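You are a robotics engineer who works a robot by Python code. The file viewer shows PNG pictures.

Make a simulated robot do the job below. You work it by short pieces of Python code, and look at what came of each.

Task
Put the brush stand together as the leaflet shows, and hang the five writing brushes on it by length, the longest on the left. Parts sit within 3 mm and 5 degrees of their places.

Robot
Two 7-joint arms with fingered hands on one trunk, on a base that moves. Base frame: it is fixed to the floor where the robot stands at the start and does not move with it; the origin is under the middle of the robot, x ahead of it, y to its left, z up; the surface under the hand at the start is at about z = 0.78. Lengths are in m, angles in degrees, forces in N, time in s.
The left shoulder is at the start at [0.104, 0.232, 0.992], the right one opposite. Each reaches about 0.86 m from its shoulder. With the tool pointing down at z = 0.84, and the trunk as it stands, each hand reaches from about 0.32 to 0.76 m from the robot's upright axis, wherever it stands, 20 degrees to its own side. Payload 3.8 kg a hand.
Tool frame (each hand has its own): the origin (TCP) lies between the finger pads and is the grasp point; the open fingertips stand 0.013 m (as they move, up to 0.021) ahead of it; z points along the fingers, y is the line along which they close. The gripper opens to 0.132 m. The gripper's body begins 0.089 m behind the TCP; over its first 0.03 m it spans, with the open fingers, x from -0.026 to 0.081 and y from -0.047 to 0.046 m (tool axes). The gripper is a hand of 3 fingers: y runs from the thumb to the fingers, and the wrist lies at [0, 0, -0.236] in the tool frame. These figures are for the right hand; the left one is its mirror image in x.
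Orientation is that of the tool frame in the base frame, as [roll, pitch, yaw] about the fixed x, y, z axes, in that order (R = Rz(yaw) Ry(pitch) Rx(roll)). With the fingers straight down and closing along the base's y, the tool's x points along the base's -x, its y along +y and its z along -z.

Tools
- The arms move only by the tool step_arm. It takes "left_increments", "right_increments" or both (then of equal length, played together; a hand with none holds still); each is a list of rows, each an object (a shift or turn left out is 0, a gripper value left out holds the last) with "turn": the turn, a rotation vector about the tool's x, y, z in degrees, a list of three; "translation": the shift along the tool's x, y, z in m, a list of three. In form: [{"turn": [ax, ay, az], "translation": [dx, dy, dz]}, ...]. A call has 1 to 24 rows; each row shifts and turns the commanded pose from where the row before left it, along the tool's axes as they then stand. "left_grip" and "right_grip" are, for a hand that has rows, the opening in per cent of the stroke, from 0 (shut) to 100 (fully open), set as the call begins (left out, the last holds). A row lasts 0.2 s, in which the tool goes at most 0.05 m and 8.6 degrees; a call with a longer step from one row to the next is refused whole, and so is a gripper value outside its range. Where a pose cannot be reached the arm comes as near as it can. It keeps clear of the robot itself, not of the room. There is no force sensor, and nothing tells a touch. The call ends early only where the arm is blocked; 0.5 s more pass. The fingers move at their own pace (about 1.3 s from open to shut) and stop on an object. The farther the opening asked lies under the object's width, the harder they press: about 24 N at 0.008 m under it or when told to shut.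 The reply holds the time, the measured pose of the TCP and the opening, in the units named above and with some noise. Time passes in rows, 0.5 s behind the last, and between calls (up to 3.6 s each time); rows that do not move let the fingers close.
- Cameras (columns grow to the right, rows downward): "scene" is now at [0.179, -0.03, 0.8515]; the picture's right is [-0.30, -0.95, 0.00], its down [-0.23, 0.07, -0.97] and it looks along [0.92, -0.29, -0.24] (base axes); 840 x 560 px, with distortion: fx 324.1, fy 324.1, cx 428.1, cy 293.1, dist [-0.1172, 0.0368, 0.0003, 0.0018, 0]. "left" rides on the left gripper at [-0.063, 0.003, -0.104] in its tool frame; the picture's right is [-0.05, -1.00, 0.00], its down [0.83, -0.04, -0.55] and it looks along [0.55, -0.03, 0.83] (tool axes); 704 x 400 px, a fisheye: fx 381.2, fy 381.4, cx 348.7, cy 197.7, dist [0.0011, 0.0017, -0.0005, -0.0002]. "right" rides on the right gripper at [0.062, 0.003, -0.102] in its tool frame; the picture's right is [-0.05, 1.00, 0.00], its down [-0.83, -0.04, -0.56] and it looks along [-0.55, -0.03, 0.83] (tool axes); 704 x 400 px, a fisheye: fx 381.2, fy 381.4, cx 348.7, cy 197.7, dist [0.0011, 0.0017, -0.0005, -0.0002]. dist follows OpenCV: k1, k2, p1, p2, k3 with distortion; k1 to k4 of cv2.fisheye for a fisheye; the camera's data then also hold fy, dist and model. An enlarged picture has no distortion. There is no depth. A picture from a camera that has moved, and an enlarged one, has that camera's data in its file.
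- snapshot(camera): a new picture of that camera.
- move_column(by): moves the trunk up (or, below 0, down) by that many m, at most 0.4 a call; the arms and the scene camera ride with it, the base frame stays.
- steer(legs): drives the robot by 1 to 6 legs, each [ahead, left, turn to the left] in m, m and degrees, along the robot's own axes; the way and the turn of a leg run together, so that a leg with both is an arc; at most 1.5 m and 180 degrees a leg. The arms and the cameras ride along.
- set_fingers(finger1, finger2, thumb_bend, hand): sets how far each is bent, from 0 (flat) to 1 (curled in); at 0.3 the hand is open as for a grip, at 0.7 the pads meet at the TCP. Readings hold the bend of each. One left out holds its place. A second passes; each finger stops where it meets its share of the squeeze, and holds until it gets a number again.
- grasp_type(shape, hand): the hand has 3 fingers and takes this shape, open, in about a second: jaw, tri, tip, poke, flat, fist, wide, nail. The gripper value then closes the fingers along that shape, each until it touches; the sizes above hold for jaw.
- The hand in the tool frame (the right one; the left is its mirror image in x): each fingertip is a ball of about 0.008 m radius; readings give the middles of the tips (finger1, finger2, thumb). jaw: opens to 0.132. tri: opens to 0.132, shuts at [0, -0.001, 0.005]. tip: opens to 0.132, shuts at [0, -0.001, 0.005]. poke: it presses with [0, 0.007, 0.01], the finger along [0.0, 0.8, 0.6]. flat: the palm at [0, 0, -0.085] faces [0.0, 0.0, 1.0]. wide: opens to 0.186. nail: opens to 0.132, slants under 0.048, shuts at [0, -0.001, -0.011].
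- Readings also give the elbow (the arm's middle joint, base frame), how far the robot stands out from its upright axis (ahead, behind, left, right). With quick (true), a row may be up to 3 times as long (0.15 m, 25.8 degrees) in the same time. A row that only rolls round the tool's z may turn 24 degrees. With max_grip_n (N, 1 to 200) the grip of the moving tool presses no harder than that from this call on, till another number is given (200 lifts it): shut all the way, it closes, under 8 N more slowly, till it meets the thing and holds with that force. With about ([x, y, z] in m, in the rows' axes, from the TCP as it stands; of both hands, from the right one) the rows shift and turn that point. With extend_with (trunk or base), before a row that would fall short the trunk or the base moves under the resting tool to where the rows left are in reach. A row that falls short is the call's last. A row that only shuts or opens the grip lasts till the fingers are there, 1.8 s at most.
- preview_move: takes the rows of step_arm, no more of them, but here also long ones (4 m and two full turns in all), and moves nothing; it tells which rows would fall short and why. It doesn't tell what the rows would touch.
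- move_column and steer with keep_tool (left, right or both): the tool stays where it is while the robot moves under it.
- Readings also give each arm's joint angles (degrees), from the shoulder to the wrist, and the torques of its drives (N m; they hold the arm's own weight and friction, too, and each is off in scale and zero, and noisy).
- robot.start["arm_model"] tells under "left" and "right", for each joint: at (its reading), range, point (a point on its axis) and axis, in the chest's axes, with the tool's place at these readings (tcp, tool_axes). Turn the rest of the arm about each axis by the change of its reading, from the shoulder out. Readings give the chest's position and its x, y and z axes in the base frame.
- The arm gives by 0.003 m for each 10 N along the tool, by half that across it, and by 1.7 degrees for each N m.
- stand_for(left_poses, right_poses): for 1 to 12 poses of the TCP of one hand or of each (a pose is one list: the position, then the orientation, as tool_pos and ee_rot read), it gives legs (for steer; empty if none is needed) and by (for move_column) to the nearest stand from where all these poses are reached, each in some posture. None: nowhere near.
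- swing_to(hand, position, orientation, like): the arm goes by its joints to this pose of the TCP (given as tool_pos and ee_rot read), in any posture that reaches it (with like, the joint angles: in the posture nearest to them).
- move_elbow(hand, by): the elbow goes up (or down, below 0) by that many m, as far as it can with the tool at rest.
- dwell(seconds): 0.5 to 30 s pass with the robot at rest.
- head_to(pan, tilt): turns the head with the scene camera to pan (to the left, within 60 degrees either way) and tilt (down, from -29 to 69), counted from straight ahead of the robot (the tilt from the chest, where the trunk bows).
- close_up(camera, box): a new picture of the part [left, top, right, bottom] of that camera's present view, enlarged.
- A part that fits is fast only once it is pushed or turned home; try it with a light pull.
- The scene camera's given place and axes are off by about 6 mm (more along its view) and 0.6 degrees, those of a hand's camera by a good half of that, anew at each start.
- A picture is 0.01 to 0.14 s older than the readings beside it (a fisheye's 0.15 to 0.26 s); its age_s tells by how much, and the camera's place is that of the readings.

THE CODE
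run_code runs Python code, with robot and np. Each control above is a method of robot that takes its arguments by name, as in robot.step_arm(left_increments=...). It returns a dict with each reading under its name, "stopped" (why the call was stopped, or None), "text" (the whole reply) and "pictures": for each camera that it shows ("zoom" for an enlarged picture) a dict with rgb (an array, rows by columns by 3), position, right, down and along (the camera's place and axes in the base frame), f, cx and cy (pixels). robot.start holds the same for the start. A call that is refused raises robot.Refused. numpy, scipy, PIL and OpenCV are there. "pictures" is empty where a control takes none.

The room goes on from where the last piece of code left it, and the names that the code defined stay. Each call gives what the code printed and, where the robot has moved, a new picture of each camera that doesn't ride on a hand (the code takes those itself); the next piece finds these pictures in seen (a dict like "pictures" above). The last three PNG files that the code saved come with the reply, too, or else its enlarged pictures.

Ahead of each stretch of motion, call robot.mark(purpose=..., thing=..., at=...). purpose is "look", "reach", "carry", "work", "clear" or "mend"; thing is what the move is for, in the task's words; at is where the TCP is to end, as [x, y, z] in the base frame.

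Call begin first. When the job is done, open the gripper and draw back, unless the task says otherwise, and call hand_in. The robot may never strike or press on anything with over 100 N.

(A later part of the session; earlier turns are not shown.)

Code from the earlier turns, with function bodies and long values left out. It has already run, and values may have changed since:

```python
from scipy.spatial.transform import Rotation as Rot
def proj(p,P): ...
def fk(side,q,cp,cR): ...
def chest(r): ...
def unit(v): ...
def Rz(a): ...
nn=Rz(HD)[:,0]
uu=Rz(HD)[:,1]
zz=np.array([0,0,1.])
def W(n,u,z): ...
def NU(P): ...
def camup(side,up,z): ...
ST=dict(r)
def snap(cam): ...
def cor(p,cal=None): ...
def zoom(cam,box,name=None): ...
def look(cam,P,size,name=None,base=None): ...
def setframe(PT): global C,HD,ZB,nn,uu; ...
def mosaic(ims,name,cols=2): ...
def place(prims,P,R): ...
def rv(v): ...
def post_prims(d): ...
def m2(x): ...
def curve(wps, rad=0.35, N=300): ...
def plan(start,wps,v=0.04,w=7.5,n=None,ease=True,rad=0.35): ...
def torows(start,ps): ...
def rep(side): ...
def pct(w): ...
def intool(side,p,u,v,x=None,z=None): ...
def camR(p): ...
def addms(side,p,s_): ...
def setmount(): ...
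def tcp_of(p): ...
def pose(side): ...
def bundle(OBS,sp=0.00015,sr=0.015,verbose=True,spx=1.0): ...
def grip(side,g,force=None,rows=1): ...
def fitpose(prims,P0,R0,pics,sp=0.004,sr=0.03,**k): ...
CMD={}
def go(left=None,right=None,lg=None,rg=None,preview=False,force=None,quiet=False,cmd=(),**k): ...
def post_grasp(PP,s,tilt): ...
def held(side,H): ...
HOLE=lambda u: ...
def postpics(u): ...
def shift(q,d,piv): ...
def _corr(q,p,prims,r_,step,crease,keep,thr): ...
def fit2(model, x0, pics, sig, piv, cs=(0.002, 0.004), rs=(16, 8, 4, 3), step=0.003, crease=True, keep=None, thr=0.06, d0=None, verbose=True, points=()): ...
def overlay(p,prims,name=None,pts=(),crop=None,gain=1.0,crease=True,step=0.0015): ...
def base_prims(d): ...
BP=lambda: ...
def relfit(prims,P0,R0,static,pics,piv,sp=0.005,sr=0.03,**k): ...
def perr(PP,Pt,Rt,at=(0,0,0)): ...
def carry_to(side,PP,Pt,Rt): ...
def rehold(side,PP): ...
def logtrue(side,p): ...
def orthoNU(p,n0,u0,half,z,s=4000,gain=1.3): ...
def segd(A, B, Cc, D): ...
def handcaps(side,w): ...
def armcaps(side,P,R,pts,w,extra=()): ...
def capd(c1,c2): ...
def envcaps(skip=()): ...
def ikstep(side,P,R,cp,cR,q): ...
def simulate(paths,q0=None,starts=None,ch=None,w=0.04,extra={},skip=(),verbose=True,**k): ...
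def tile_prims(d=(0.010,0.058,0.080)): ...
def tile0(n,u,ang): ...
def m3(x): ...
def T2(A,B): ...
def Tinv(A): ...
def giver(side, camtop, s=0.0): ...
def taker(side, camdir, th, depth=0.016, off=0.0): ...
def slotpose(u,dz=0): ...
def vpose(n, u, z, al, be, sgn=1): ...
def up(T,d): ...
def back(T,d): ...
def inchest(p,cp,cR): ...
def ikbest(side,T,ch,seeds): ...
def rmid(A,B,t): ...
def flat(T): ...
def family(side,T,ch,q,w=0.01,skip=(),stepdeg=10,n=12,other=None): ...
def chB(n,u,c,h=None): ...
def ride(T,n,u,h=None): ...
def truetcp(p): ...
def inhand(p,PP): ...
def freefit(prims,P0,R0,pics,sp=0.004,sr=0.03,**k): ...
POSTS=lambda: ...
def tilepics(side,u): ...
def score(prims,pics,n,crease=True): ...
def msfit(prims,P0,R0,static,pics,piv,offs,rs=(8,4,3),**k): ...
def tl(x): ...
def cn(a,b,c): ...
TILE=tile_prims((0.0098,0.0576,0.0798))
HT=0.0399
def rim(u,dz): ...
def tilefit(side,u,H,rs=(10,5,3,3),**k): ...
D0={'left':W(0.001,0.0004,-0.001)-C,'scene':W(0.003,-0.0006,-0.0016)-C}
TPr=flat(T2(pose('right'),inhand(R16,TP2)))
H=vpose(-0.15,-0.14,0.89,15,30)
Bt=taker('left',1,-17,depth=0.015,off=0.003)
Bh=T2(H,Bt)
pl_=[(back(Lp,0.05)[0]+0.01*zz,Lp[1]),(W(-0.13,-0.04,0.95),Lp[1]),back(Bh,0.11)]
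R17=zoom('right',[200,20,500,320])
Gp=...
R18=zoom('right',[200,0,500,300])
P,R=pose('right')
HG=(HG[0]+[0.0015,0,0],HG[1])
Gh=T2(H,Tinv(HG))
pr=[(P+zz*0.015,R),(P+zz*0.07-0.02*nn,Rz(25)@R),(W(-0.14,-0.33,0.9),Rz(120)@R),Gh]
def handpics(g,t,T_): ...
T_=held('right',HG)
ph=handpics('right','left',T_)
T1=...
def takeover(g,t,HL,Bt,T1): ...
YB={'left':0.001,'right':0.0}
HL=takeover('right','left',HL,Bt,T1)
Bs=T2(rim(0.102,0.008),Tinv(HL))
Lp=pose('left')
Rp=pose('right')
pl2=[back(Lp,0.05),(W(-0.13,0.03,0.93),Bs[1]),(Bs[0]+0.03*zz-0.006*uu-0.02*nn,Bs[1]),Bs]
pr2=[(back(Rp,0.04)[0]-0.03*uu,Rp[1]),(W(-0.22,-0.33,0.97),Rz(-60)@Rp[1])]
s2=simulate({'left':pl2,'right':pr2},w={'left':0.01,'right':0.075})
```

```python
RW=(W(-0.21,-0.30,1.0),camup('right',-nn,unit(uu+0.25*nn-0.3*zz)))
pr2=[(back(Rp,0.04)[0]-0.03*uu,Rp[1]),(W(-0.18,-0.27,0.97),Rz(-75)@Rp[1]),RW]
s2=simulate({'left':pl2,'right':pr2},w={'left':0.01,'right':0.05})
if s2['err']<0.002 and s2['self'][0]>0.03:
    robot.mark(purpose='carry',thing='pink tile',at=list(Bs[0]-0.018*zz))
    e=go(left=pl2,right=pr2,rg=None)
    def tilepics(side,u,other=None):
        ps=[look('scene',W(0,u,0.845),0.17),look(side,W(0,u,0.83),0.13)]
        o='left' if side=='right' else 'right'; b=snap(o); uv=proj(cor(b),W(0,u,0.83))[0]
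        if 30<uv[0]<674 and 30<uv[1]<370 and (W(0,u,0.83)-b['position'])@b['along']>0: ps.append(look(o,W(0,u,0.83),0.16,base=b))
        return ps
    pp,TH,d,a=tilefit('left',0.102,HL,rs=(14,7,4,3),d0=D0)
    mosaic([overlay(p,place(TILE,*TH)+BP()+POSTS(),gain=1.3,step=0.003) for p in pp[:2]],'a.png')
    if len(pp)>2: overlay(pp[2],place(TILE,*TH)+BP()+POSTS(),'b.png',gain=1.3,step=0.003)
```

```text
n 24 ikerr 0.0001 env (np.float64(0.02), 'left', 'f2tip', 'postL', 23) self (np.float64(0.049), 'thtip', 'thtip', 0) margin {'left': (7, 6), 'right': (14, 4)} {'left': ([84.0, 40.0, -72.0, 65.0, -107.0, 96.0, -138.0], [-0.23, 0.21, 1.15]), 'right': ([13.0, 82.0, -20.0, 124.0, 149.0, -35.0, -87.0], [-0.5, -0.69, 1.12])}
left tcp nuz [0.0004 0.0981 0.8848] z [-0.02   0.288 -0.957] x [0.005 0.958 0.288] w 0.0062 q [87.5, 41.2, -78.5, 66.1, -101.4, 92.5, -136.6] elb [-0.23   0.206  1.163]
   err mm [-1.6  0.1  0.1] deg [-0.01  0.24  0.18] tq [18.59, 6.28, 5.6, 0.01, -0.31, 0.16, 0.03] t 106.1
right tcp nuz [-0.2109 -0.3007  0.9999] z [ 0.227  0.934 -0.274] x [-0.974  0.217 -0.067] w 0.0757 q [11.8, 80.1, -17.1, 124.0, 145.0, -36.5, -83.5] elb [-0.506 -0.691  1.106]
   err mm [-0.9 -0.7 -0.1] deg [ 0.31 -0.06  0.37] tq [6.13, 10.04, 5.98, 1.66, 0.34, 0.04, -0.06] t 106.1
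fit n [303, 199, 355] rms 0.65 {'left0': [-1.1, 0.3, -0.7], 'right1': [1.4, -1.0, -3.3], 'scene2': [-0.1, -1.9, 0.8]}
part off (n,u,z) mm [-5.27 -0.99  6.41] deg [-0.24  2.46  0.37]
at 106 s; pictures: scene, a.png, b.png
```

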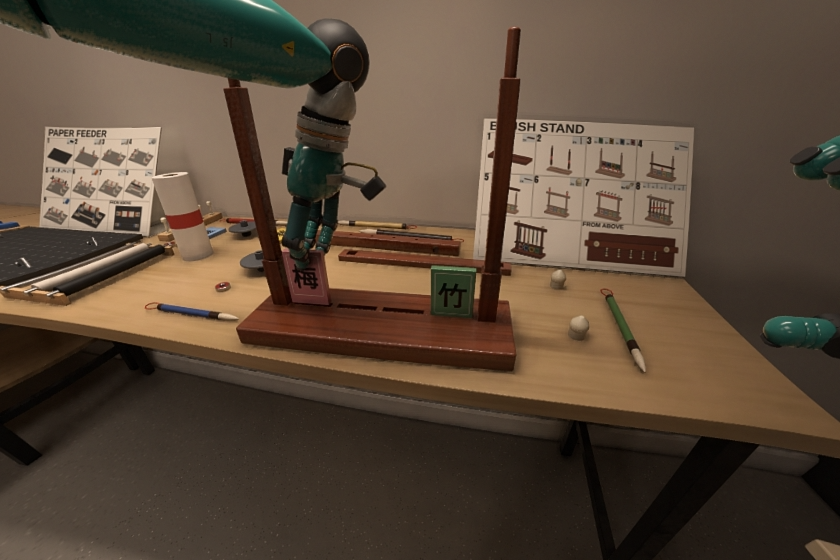

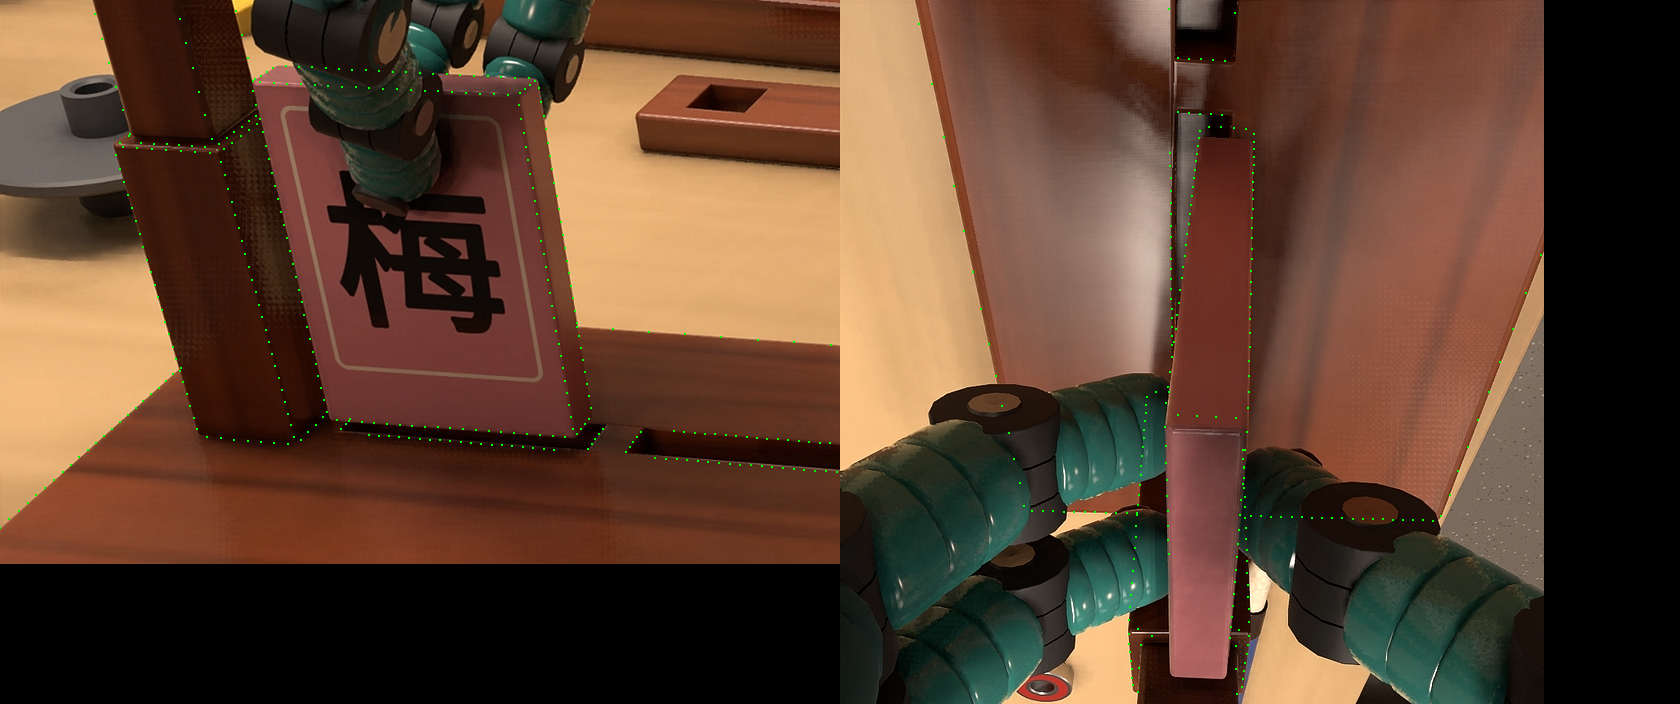

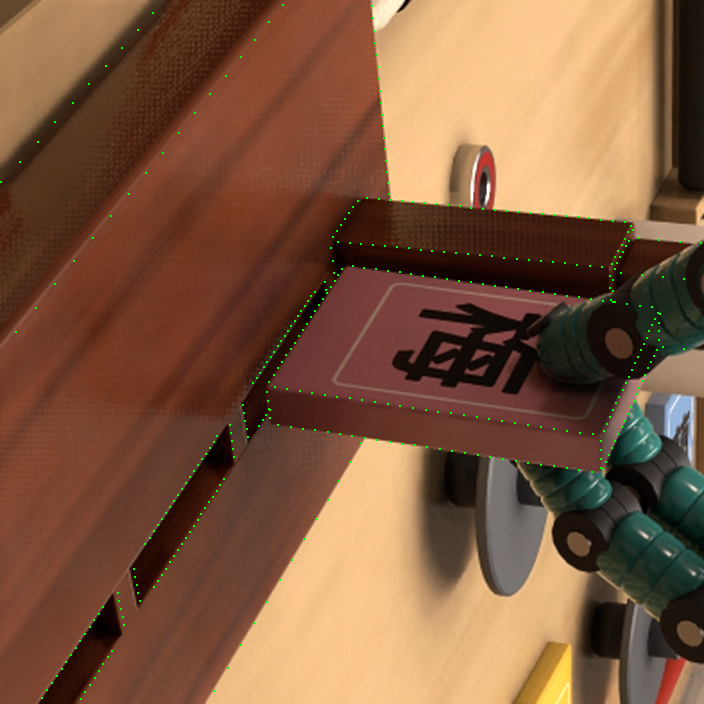

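```python
TH=msfit(TILE,*TH,BP()+POSTS(),pp,W(0,0.102,ZB),[0*uu,0.0012*uu,0.002*uu],rs=(10,5,3,3),sp=0.003,sr=0.02); d,a=perr(TH,*rim(0.102,0),(0,0,-HT))
HL=rehold('left',TH)
go(left=[carry_to('left',TH,*rim(0.102,0.0018))],v=0.005,w=2)
pp,TH,d,a=tilefit('left',0.102,HL,rs=(14,7,4,3))
mosaic([overlay(p,place(TILE,*TH)+BP()+POSTS(),gain=1.3,step=0.003) for p in pp[:2]],'a.png')
```

```text
488 497 517 
part off (n,u,z) mm [-5.18 -0.9   6.27] deg [-0.18  2.47  0.42]
left tcp nuz [0.0021 0.0985 0.881 ] z [ 0.022  0.293 -0.956] x [0.001 0.956 0.293] w 0.0061 q [87.1, 42.2, -78.9, 68.7, -103.2, 90.8, -134.6] elb [-0.232  0.212  1.163]
   err mm [-0.4 -0.2  0.5] deg [ 0.1   0.07 -0.04] tq [17.95, 6.2, 5.49, 0.04, -0.34, 0.12, 0.04] t 106.9
fit n [292, 201, 352] rms 0.65 {'left0': [-1.3, -0.5, 0.1], 'right1': [1.0, 1.5, -1.4], 'scene2': [-0.6, -2.1, 1.1]}
part off (n,u,z) mm [-0.57  1.38  2.98] deg [ 0.86  0.38 -0.2 ]
at 107 s; pictures: scene, a.png
```

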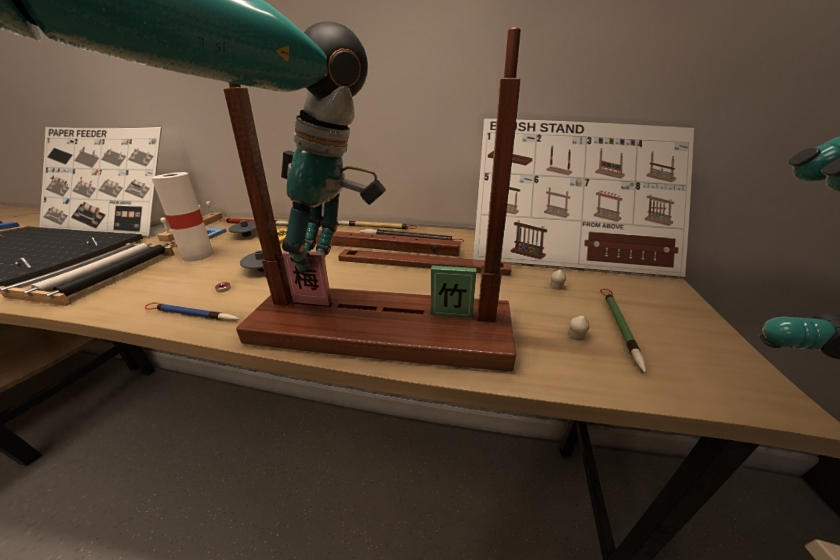

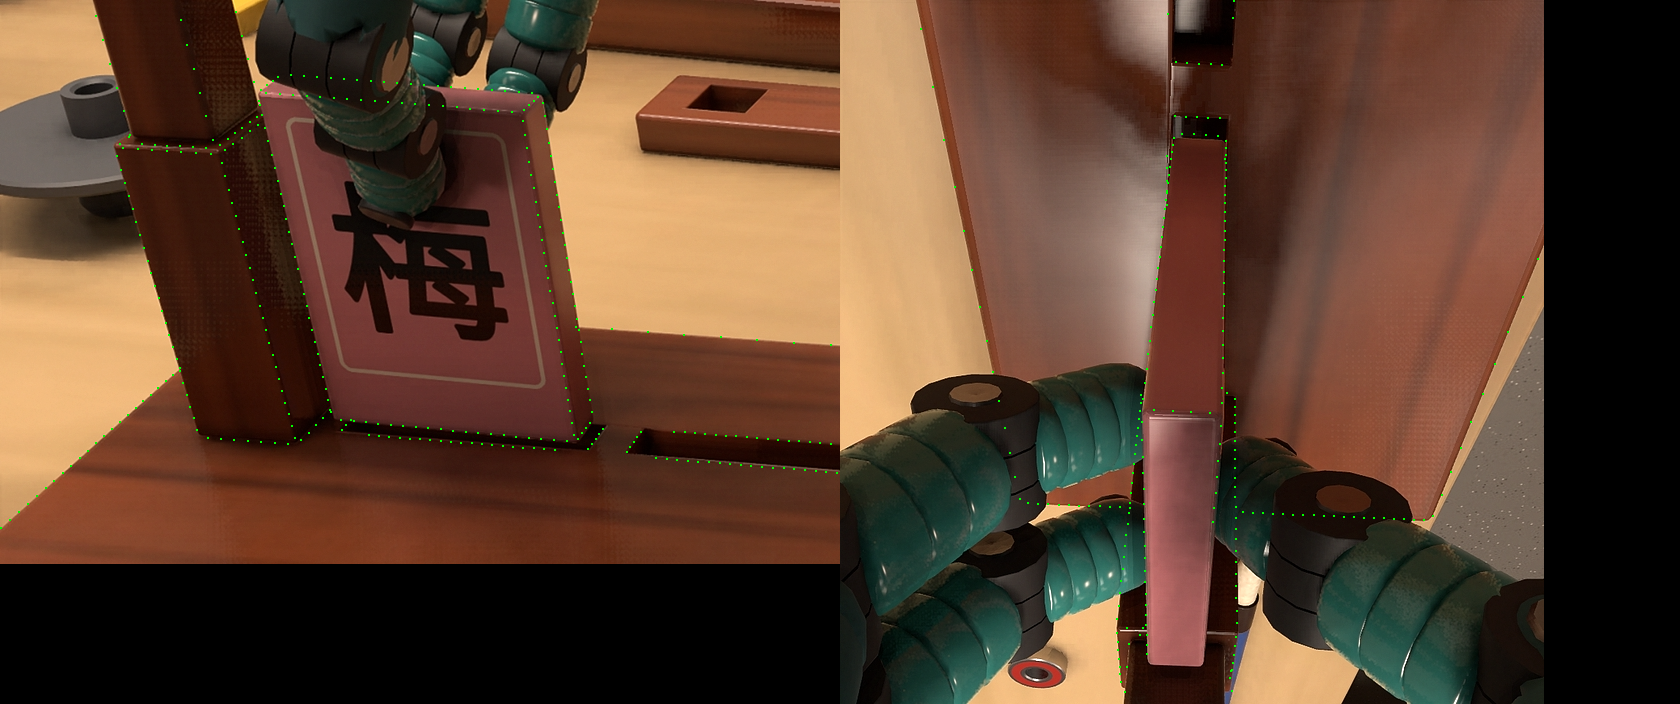

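```python
def settile(side,u,TH,**k):
    H_=rehold(side,TH); A=carry_to(side,TH,*rim(u,0.0012)); 
    go(**{side:[A,up(A,-0.0052)]},v=0.003,w=2)
    pp,TH,d,a=tilefit(side,u,H_,keep=lambda p,j,P:P[2]>ZB-0.0005,**k)
    if d[2]<-0.0022:
        H_=rehold(side,TH); P,R=pose(side)
        go(**{side:[(P-(d[2]+0.0112)*zz,R)]},v=0.005)
        pp,TH,d,a=tilefit(side,u,H_,keep=lambda p,j,P:P[2]>ZB-0.0005,**k)
    overlay(pp[0],None,gain=1.3).resize((560,376)).save('a.png'); return TH
TH=settile('left',0.102,TH)
```

```text
left tcp nuz [0.0033 0.0968 0.8757] z [ 0.034  0.28  -0.959] x [-0.002  0.96   0.28 ] w 0.0071 q [86.5, 42.4, -78.7, 69.1, -103.5, 89.6, -134.4] elb [-0.233  0.213  1.158]
   err mm [ 1.1 -1.4  1.7] deg [ 0.07 -0.29 -0.26] tq [14.21, 5.49, 3.6, -1.02, -0.36, 0.11, 0.01] t 107.7
fit n [297, 189, 345] rms 0.64 {'left0': [-1.0, -0.2, 1.1], 'right1': [-2.3, -0.4, -0.5], 'scene2': [-0.2, -1.7, 0.5]}
part off (n,u,z) mm [0.   1.36 0.15] deg [ 2.54  0.4  -0.26]
at 108 s; pictures: scene, a.png
```

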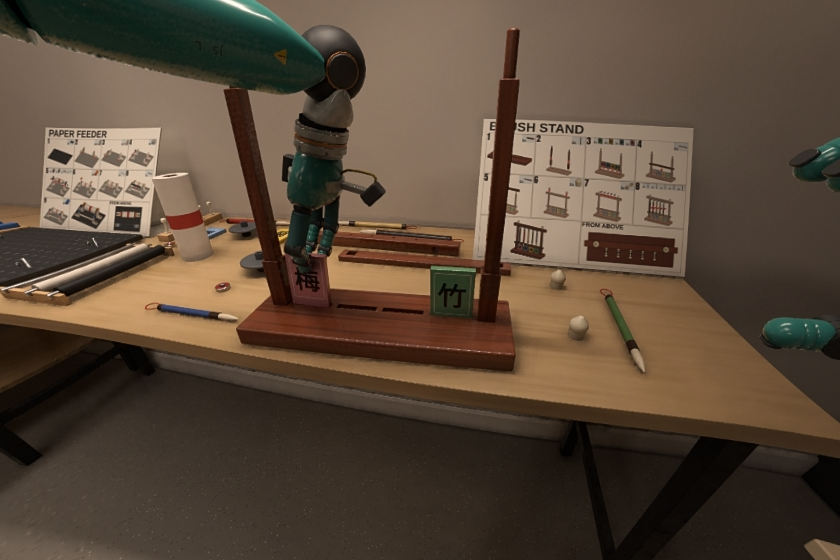

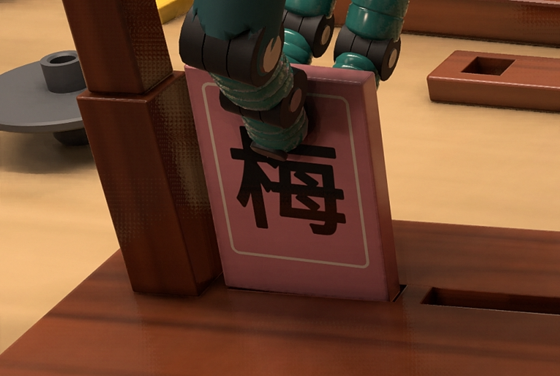

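```python
robot.mark(purpose='mend',thing='pink tile',at=list(pose('left')[0]))
HL=rehold('left',TH); A=carry_to('left',TH,W(0,0.102-0.0006,ZB+HT+0.0018),rim(0,0)[1])
go(left=[(CMD['left'][0]+0.004*zz,CMD['left'][1]),A],v=0.003,w=1.5,cmd=True)
pp,TH,d,a=tilefit('left',0.102,HL,rs=(14,7,4,3))
Sz=look('scene',W(0,0.102,0.812),0.09)
mosaic([overlay(Sz,None,gain=1.5),overlay(pp[1],place(TILE,*TH)+BP()+POSTS(),gain=1.3,step=0.003,crop=(150,0,550,564))],'a.png')
```

```text
left tcp nuz [0.0039 0.0978 0.8786] z [ 0.037  0.244 -0.969] x [-0.01   0.97   0.244] w 0.0063 q [86.0, 43.9, -77.6, 70.3, -102.6, 88.5, -134.5] elb [-0.233  0.222  1.158]
   err mm [ 1.  -0.1  0.9] deg [0.4  0.08 0.14] tq [15.87, 5.68, 5.41, 0.08, -0.02, -0.19, 0.01] t 108.9
fit n [308, 201, 346] rms 0.61 {'left0': [-0.9, 0.2, -0.9], 'right1': [-2.2, 0.2, -0.5], 'scene2': [-0.1, -1.9, 0.7]}
part off (n,u,z) mm [0.02 1.43 0.63] deg [ 1.29  1.12 -0.17]
at 109 s; pictures: scene, a.png
```

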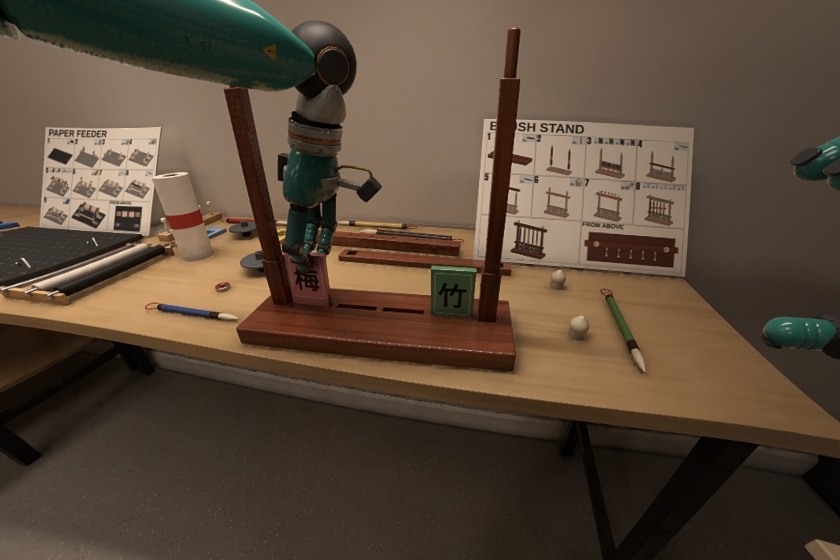

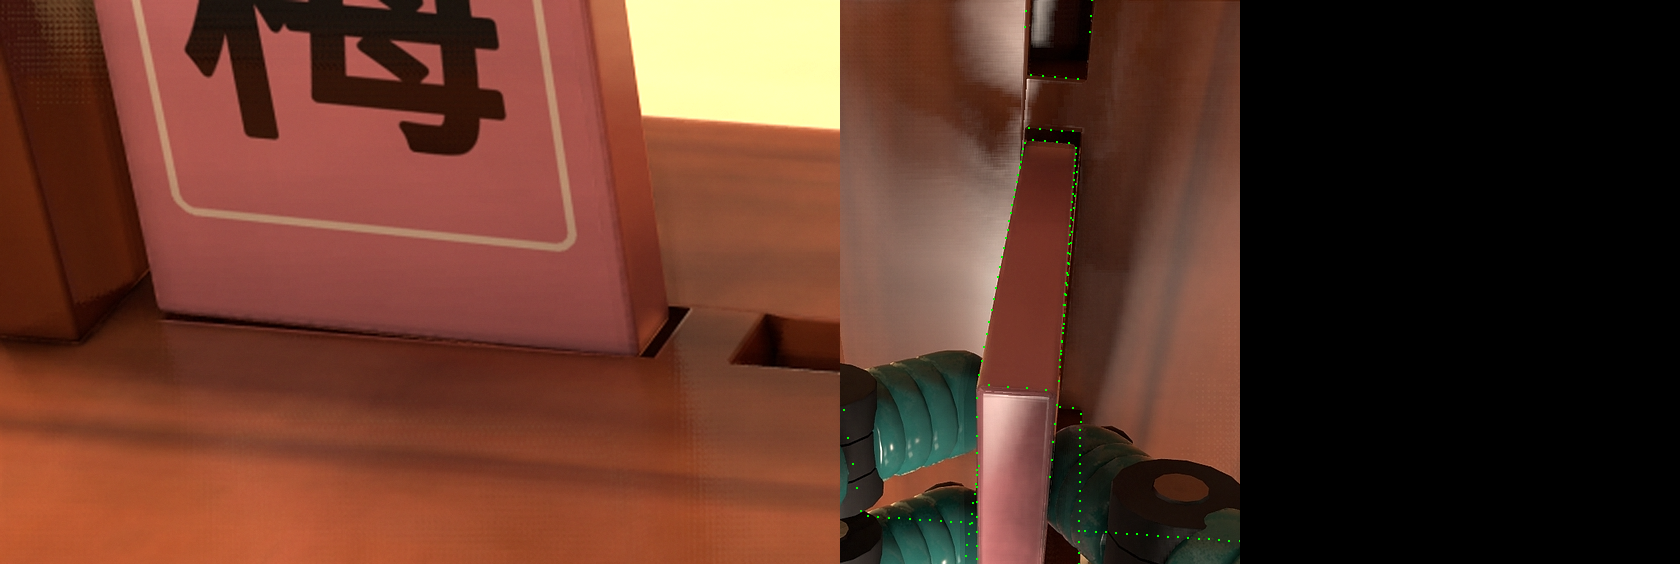

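```python
HL=rehold('left',TH); A=carry_to('left',TH,W(0,0.102,ZB+HT+0.0012),rim(0,0)[1])
go(left=[A],v=0.003,w=1.5)
pp,TH,d,a=tilefit('left',0.102,HL,rs=(10,6,4,3))
Sz=look('scene',W(0,0.102,0.812),0.09)
mosaic([overlay(Sz,None,gain=1.5,crop=(0,150,840,450)),overlay(pp[1],place(TILE,*TH)+BP()+POSTS(),gain=1.3,step=0.003,crop=(150,0,550,300))],'a.png')
```

```text
left tcp nuz [0.0015 0.0984 0.8793] z [ 0.061  0.22  -0.974] x [-0.01   0.976  0.219] w 0.0063 q [85.3, 45.7, -77.1, 73.0, -102.9, 87.0, -133.6] elb [-0.242  0.229  1.158]
   err mm [-1.1  0.4 -0. ] deg [-0.13 -0.2  -0.47] tq [15.57, 5.16, 5.27, -0.03, -0.1, -0.12, 0.08] t 109.6
fit n [307, 226, 339] rms 0.62 {'left0': [0.4, 0.2, -1.4], 'right1': [-3.3, -1.1, 0.1], 'scene2': [-0.4, -2.1, 0.9]}
part off (n,u,z) mm [-0.19  1.35  0.75] deg [ 0.69  0.89 -0.2 ]
at 110 s; pictures: scene, a.png
```

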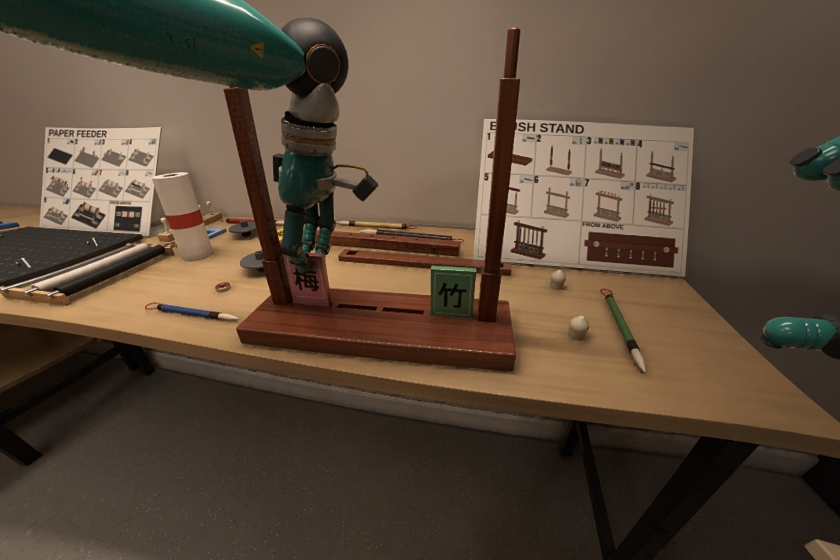

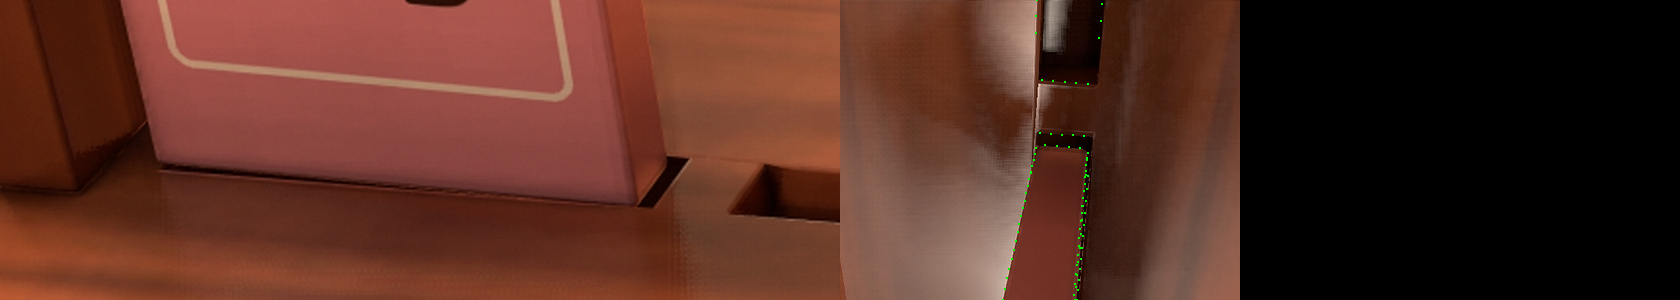

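```python
HL=rehold('left',TH); P,R=pose('left')
go(left=[(P+0.003*zz,R)],v=0.003,w=1.5)
pp,TH,d,a=tilefit('left',0.102,HL,rs=(14,7,4,3))
Sz=look('scene',W(0,0.102,0.812),0.09)
mosaic([overlay(Sz,None,gain=1.5,crop=(0,150,840,450)),overlay(pp[1],place(TILE,*TH)+BP()+POSTS(),gain=1.3,step=0.003,crop=(150,0,550,300))],'a.png')
```

```text
left tcp nuz [0.0021 0.0975 0.8806] z [ 0.061  0.217 -0.974] x [-0.011  0.976  0.217] w 0.0061 q [85.5, 45.8, -76.9, 73.1, -102.7, 87.1, -133.6] elb [-0.238  0.234  1.163]
   err mm [ 0.7 -0.9 -1.7] deg [-0.14  0.    0.04] tq [18.0, 5.27, 6.1, -0.27, -0.14, 0.17, -0.05] t 110.5
fit n [298, 219, 327] rms 0.65 {'left0': [-0.9, 0.2, -1.5], 'right1': [-5.7, -6.3, 2.9], 'scene2': [-0.0, -1.9, -0.1]}
part off (n,u,z) mm [-0.64 -4.    2.69] deg [-2.88 -0.12  0.46]
at 111 s; pictures: scene, a.png
```

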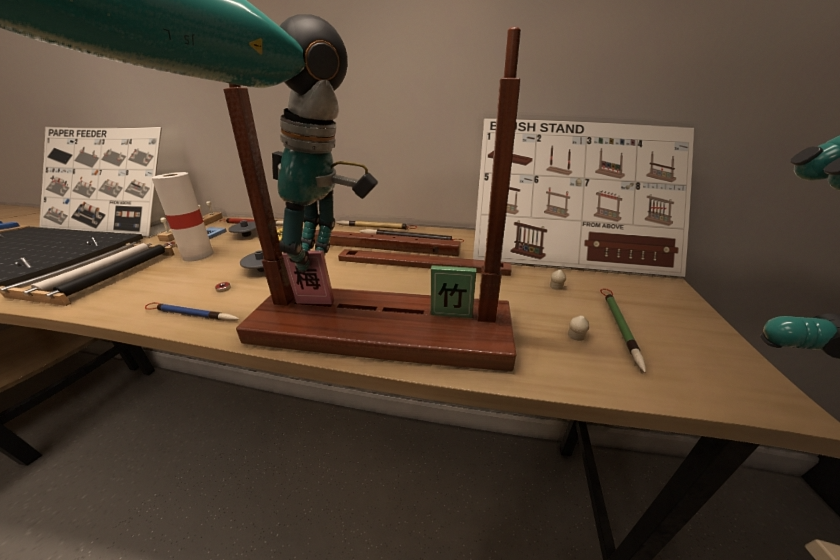

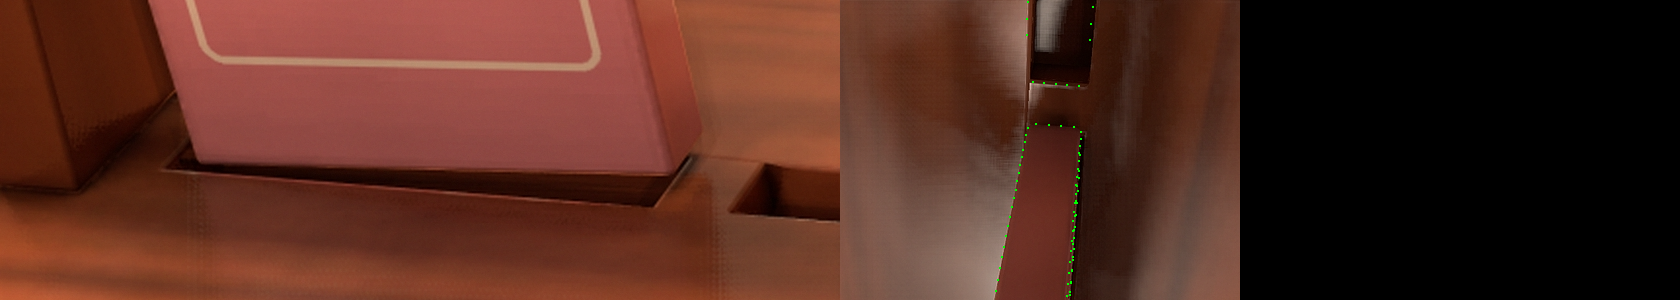

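```python
def tilepics(side,u): return [look('scene',W(0,u,0.845),0.17),look(side,W(0,u,0.83),0.13),look('scene',W(0,u,0.815),0.09)]
pp,TH,d,a=tilefit('left',0.102,rehold('left',TH),rs=(10,6,4,3))
HL=rehold('left',TH); go(left=[carry_to('left',TH,*rim(0.102,0.003))],v=0.003,w=1.5)
pp,TH,d,a=tilefit('left',0.102,HL,rs=(14,7,4,3))
mosaic([overlay(pp[2],place(TILE,*TH)+BP(),gain=1.5,crop=(0,150,840,450),step=0.003),overlay(pp[1],place(TILE,*TH)+BP()+POSTS(),gain=1.3,step=0.003,crop=(150,0,550,300))],'a.png')
```

```text
fit n [297, 230, 108] rms 0.6 {'left0': [-0.9, 0.2, -1.6], 'scene1': [-0.3, -1.8, 0.2]}
part off (n,u,z) mm [-0.64 -3.96  2.69] deg [-2.92 -0.06  0.43]
left tcp nuz [0.0028 0.0989 0.8803] z [ 0.061  0.265 -0.962] x [-0.004  0.964  0.265] w 0.0061 q [86.3, 44.4, -78.3, 72.3, -104.0, 88.4, -133.2] elb [-0.234  0.224  1.162]
   err mm [-0.   1.  -0.4] deg [-0.09  0.04  0.04] tq [18.4, 5.63, 6.01, -0.17, -0.22, 0.17, -0.01] t 111.7
fit n [293, 224, 114] rms 0.62 {'left0': [-1.3, -0.8, -0.5], 'scene1': [0.2, -1.2, -0.1]}
part off (n,u,z) mm [-0.49 -0.16  2.45] deg [-0.55  0.49 -0.66]
at 112 s; pictures: scene, a.png
```

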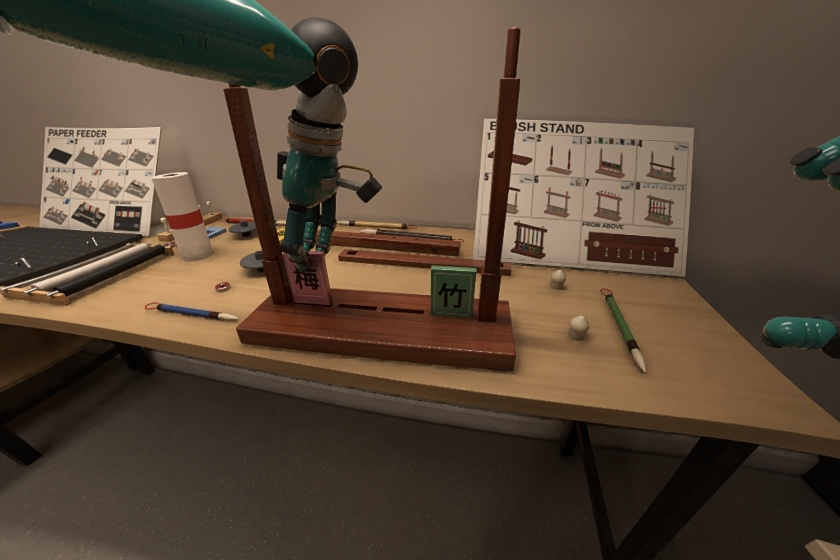

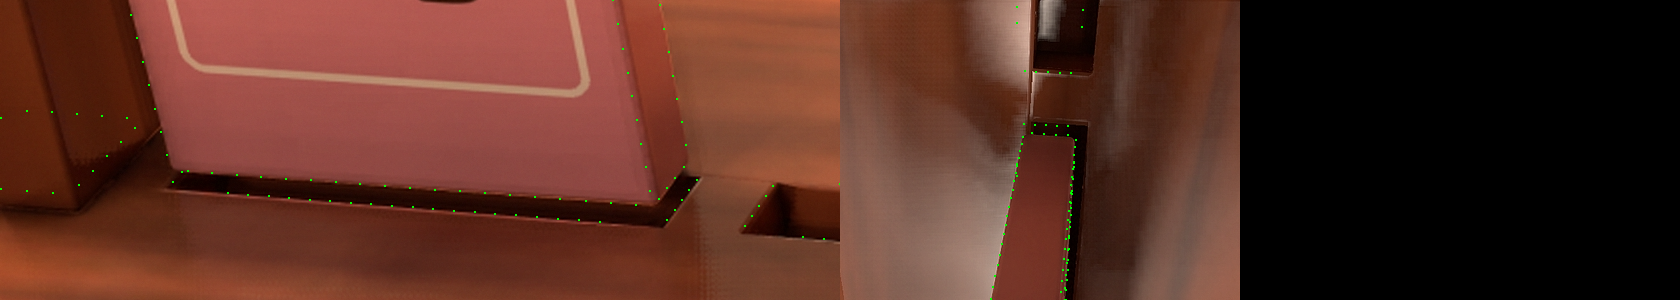

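```python
def msfit2(prims,P0,R0,static,pics,piv,side,starts,rs=(6,4,3),**k):
    best=None
    for o,dc in starts:
        d0=dict(k.get('d0') or {}); d0[side]=d0.get(side,0)+dc; kk=dict(k); kk['d0']=d0
        PP=relfit(prims,P0+o,R0,static,pics,piv,rs=rs,verbose=False,**kk); sc=score(place(prims,*PP)+static,pics,10**6)
        if best is None or sc>best[0]: best=(sc,PP,[p['_q'] for p in pics])
        print(round(sc),end=' ')
    for p,q in zip(pics,best[2]): p['_q']=q
    print(); return best[1]
def tilefit(side,u,H,rs=(8,5,3,3),**k):
    pp=tilepics(side,u)
    for p in pp: p['nomask']=True
    T=held(side,H)
    TH=msfit2(TILE,*T,BP()+POSTS(),pp,W(0,u,ZB),side,[(nn*a,nn*a) for a in(0,0.0015,-0.0015,0.003,-0.003)],rs=rs,sp=0.003,sr=0.015,**k)
    d,a=perr(TH,*rim(u,0),(0,0,-HT)); return pp,TH,d,a
def tileshow(pp,TH,u):
    c=proj(pp[1]['_q'],W(0,u-0.025,ZB))[0]
    mosaic([overlay(pp[2],place(TILE,*TH)+BP()+POSTS(),gain=1.5,crop=(0,130,840,450),step=0.003),overlay(pp[1],place(TILE,*TH)+BP()+POSTS(),gain=1.3,step=0.003,crop=(200,0,500,704)).rotate(90,expand=True)],'a.png',cols=1)
pp,TH,d,a=tilefit('left',0.102,rehold('left',TH)); tileshow(pp,TH,0.102)
```

```text
517 441 521 409 509 
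part off (n,u,z) mm [1.   0.38 1.49] deg [-0.13  0.04  0.22]
at 112 s; pictures: a.png
```

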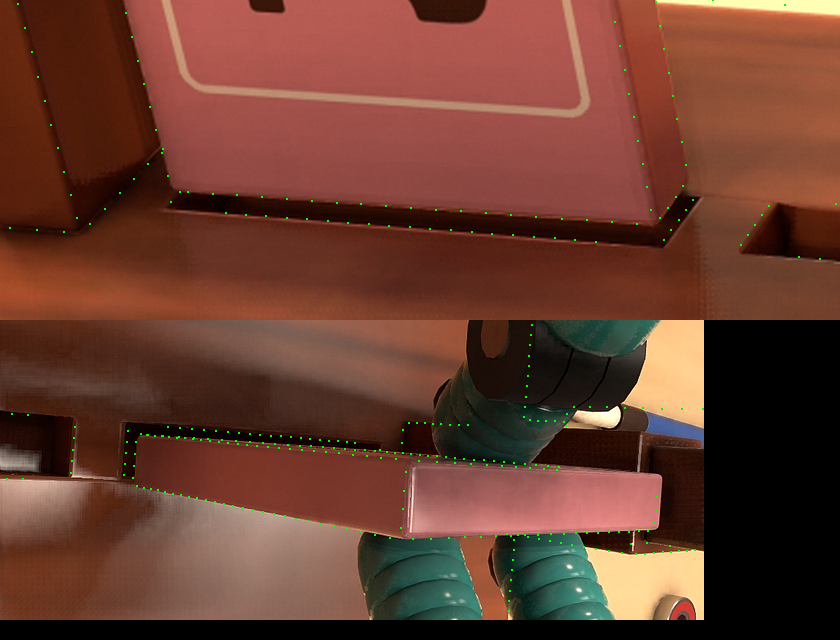

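```python
HL=rehold('left',TH); P,R=pose('left')
go(left=[(P-0.0015*nn-0.0003*uu+0.0003*zz,R)],v=0.003)
pp,TH,d,a=tilefit('left',0.102,HL); tileshow(pp,TH,0.102)
```

```text
left tcp nuz [0.0006 0.0994 0.8801] z [ 0.063  0.264 -0.963] x [-0.005  0.965  0.264] w 0.0058 q [86.3, 44.8, -78.2, 73.0, -104.0, 88.5, -132.7] elb [-0.236  0.224  1.162]
   err mm [-0.7  0.8 -0.5] deg [-0.06 -0.12  0.04] tq [17.65, 6.16, 5.93, 0.05, -0.28, 0.15, 0.02] t 112.4
527 530 493 379 491 
part off (n,u,z) mm [0.18 0.78 1.55] deg [-0.44 -0.55 -1.16]
at 112 s; pictures: scene, a.png
```

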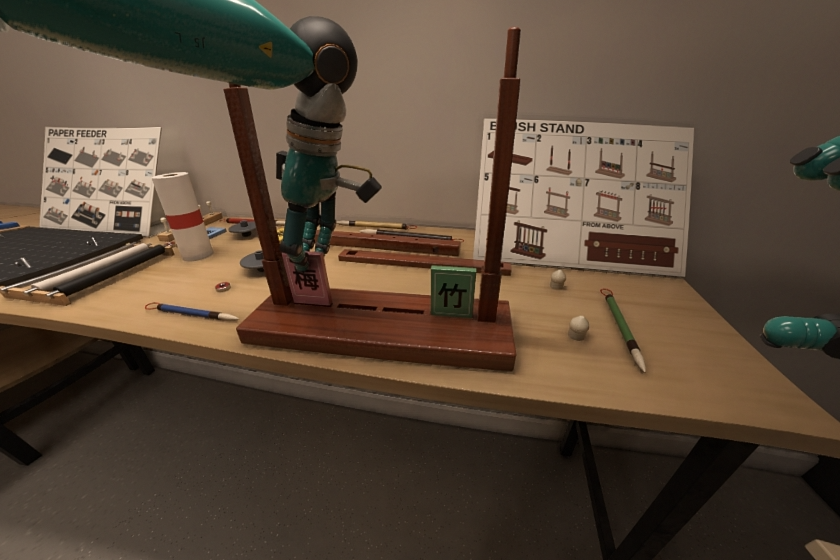

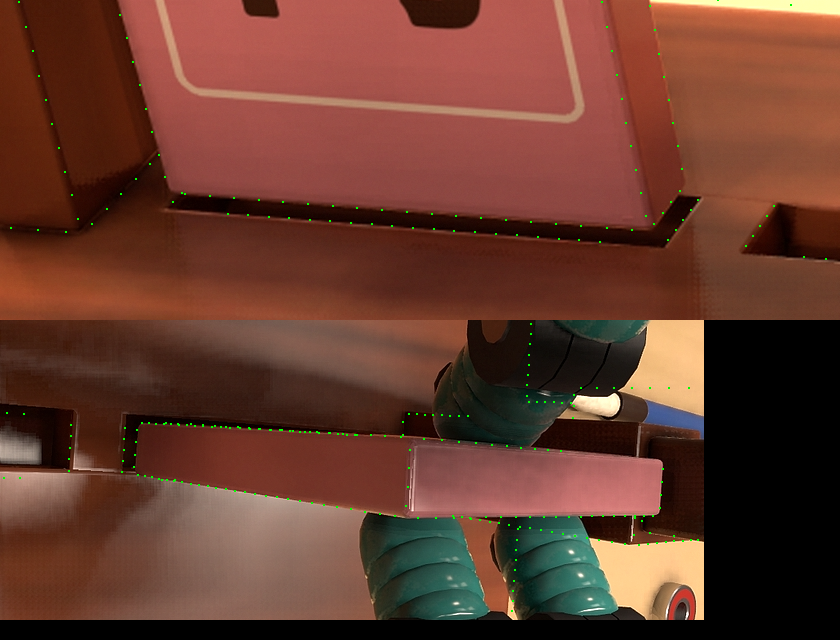

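```python
robot.mark(purpose='carry',thing='pink tile',at=list(pose('left')[0]-0.012*zz))
HL=rehold('left',TH); P,R=pose('left'); c=-0.0005*nn-0.0011*uu
go(left=[(P+c,R),(P+c-0.0048*zz,R)],v=0.002)
kp=lambda p,j,P:P[2]>ZB-0.0005
pp,TH,d,a=tilefit('left',0.102,HL,keep=kp)
if d[2]<-0.0015:
    HL=rehold('left',TH); P,R=pose('left')
    go(left=[(P-(d[2]+0.0108)*zz,R)],v=0.005)
    pp,TH,d,a=tilefit('left',0.102,HL,keep=kp)
tileshow(pp,TH,0.102)
```

```text
left tcp nuz [0.0019 0.097  0.8782] z [ 0.063  0.264 -0.962] x [-0.006  0.964  0.264] w 0.0058 q [86.0, 44.4, -78.3, 72.8, -104.2, 88.3, -132.6] elb [-0.238  0.225  1.16 ]
   err mm [ 1.9 -1.2  2.8] deg [ 0.03 -0.05  0.06] tq [15.49, 3.78, 5.11, 0.33, 0.32, -0.31, -0.03] t 113.6
447 380 446 423 504 
part off (n,u,z) mm [-1.03 -1.73  0.38] deg [-0.65 -1.45 -0.78]
at 114 s; pictures: scene, a.png
```

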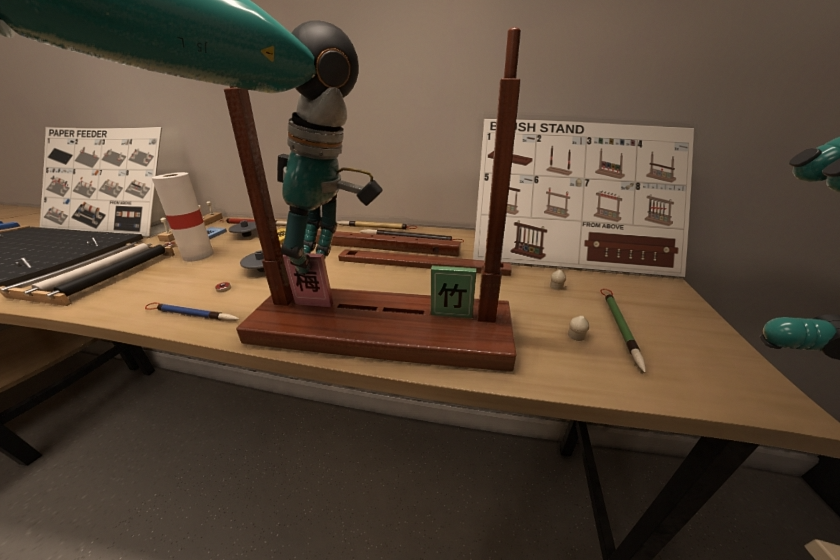

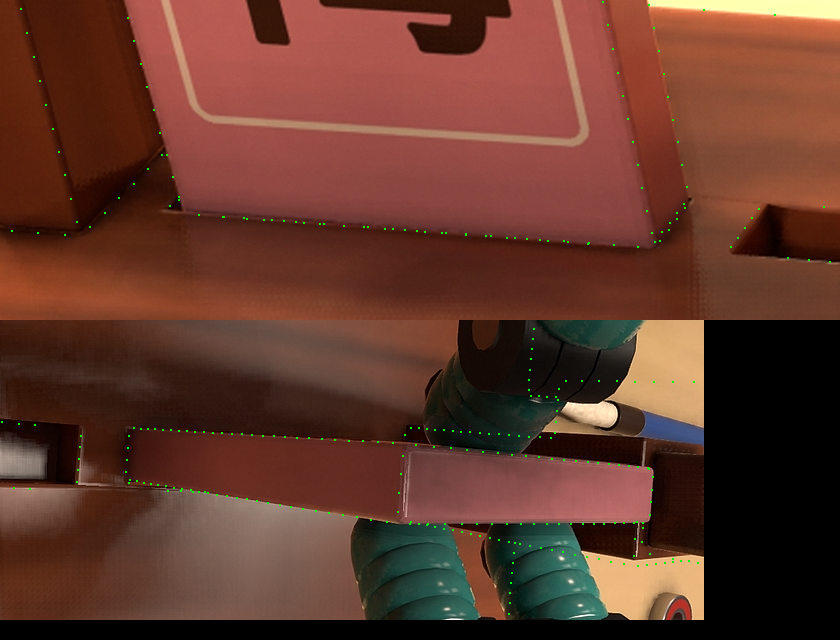

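```python
robot.mark(purpose='mend',thing='pink tile',at=list(pose('left')[0]))
P,R=CMD['left']; c=0.0009*nn+0.0016*uu
go(left=[(P+0.006*zz,R),(P+c+0.011*zz,R),(P+c+0.0055*zz,R)],v=0.003,cmd=True,rad=0.2)
pp,TH,d,a=tilefit('left',0.102,HL); tileshow(pp,TH,0.102)
```

```text
left tcp nuz [0.0013 0.0988 0.8813] z [ 0.061  0.263 -0.963] x [-0.004  0.965  0.263] w 0.0057 q [86.4, 44.7, -78.2, 72.8, -103.9, 88.5, -132.9] elb [-0.237  0.229  1.162]
   err mm [ 0.3 -1.1  0.5] deg [-0.07  0.1  -0.01] tq [17.73, 5.26, 5.86, -0.2, -0.29, 0.11, -0.02] t 115.3
414 449 487 401 431 
part off (n,u,z) mm [0.06 0.68 2.77] deg [-0.66 -0.58 -1.12]
at 115 s; pictures: scene, a.png
```

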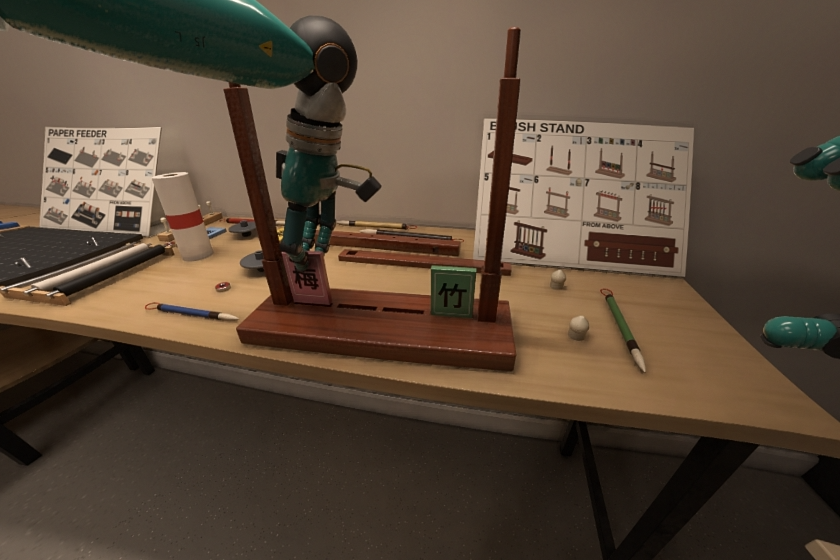

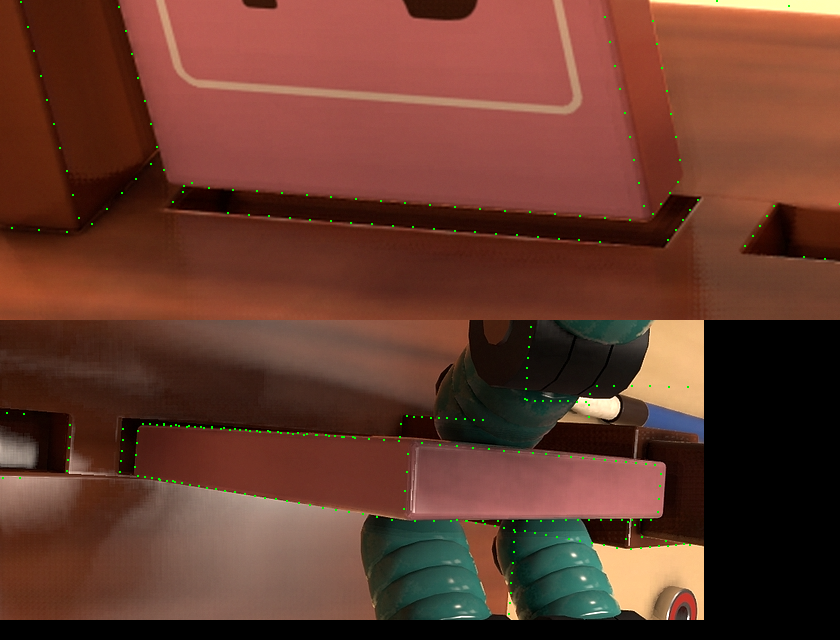

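```python
robot.mark(purpose='carry',thing='pink tile',at=list(pose('left')[0]-0.013*zz))
HL=rehold('left',TH); P,R=CMD['left']; c=-0.0004*uu
go(left=[(P+c-0.0015*zz,R),(P+c-0.006*zz,R)],v=0.002,cmd=True)
pp,TH,d,a=tilefit('left',0.102,HL,keep=kp)
if d[2]<-0.0015:
    HL=rehold('left',TH); P,R=CMD['left']
    go(left=[(P-(d[2]+0.0108)*zz,R)],v=0.005,cmd=True)
    pp,TH,d,a=tilefit('left',0.102,HL,keep=kp)
tileshow(pp,TH,0.102)
```

```text
left tcp nuz [0.0012 0.0993 0.8753] z [ 0.063  0.263 -0.963] x [-0.005  0.965  0.264] w 0.0057 q [86.0, 44.3, -78.4, 72.4, -104.2, 88.1, -132.9] elb [-0.238  0.225  1.159]
   err mm [ 0.3 -0.2  0.5] deg [-0.02 -0.02 -0.02] tq [17.69, 6.22, 5.86, 0.18, -0.37, 0.04, 0.05] t 116.4
499 499 476 463 445 
part off (n,u,z) mm [ 0.2   0.27 -2.6 ] deg [-0.17 -0.62 -1.01]
left tcp nuz [0.0027 0.0971 0.8699] z [ 0.062  0.263 -0.963] x [-0.005  0.965  0.263] w 0.0058 q [85.4, 43.9, -78.7, 72.0, -104.6, 87.4, -132.9] elb [-0.236  0.223  1.156]
   err mm [ 1.7 -2.4  3.3] deg [-0.03  0.02 -0.03] tq [16.14, 5.16, 4.93, -0.4, -0.2, 0.06, -0.02] t 117.2
433 359 396 397 376 
part off (n,u,z) mm [-0.24 -4.68 -5.79] deg [-0.08 -0.57 -0.5 ]
at 117 s; pictures: scene, a.png
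```

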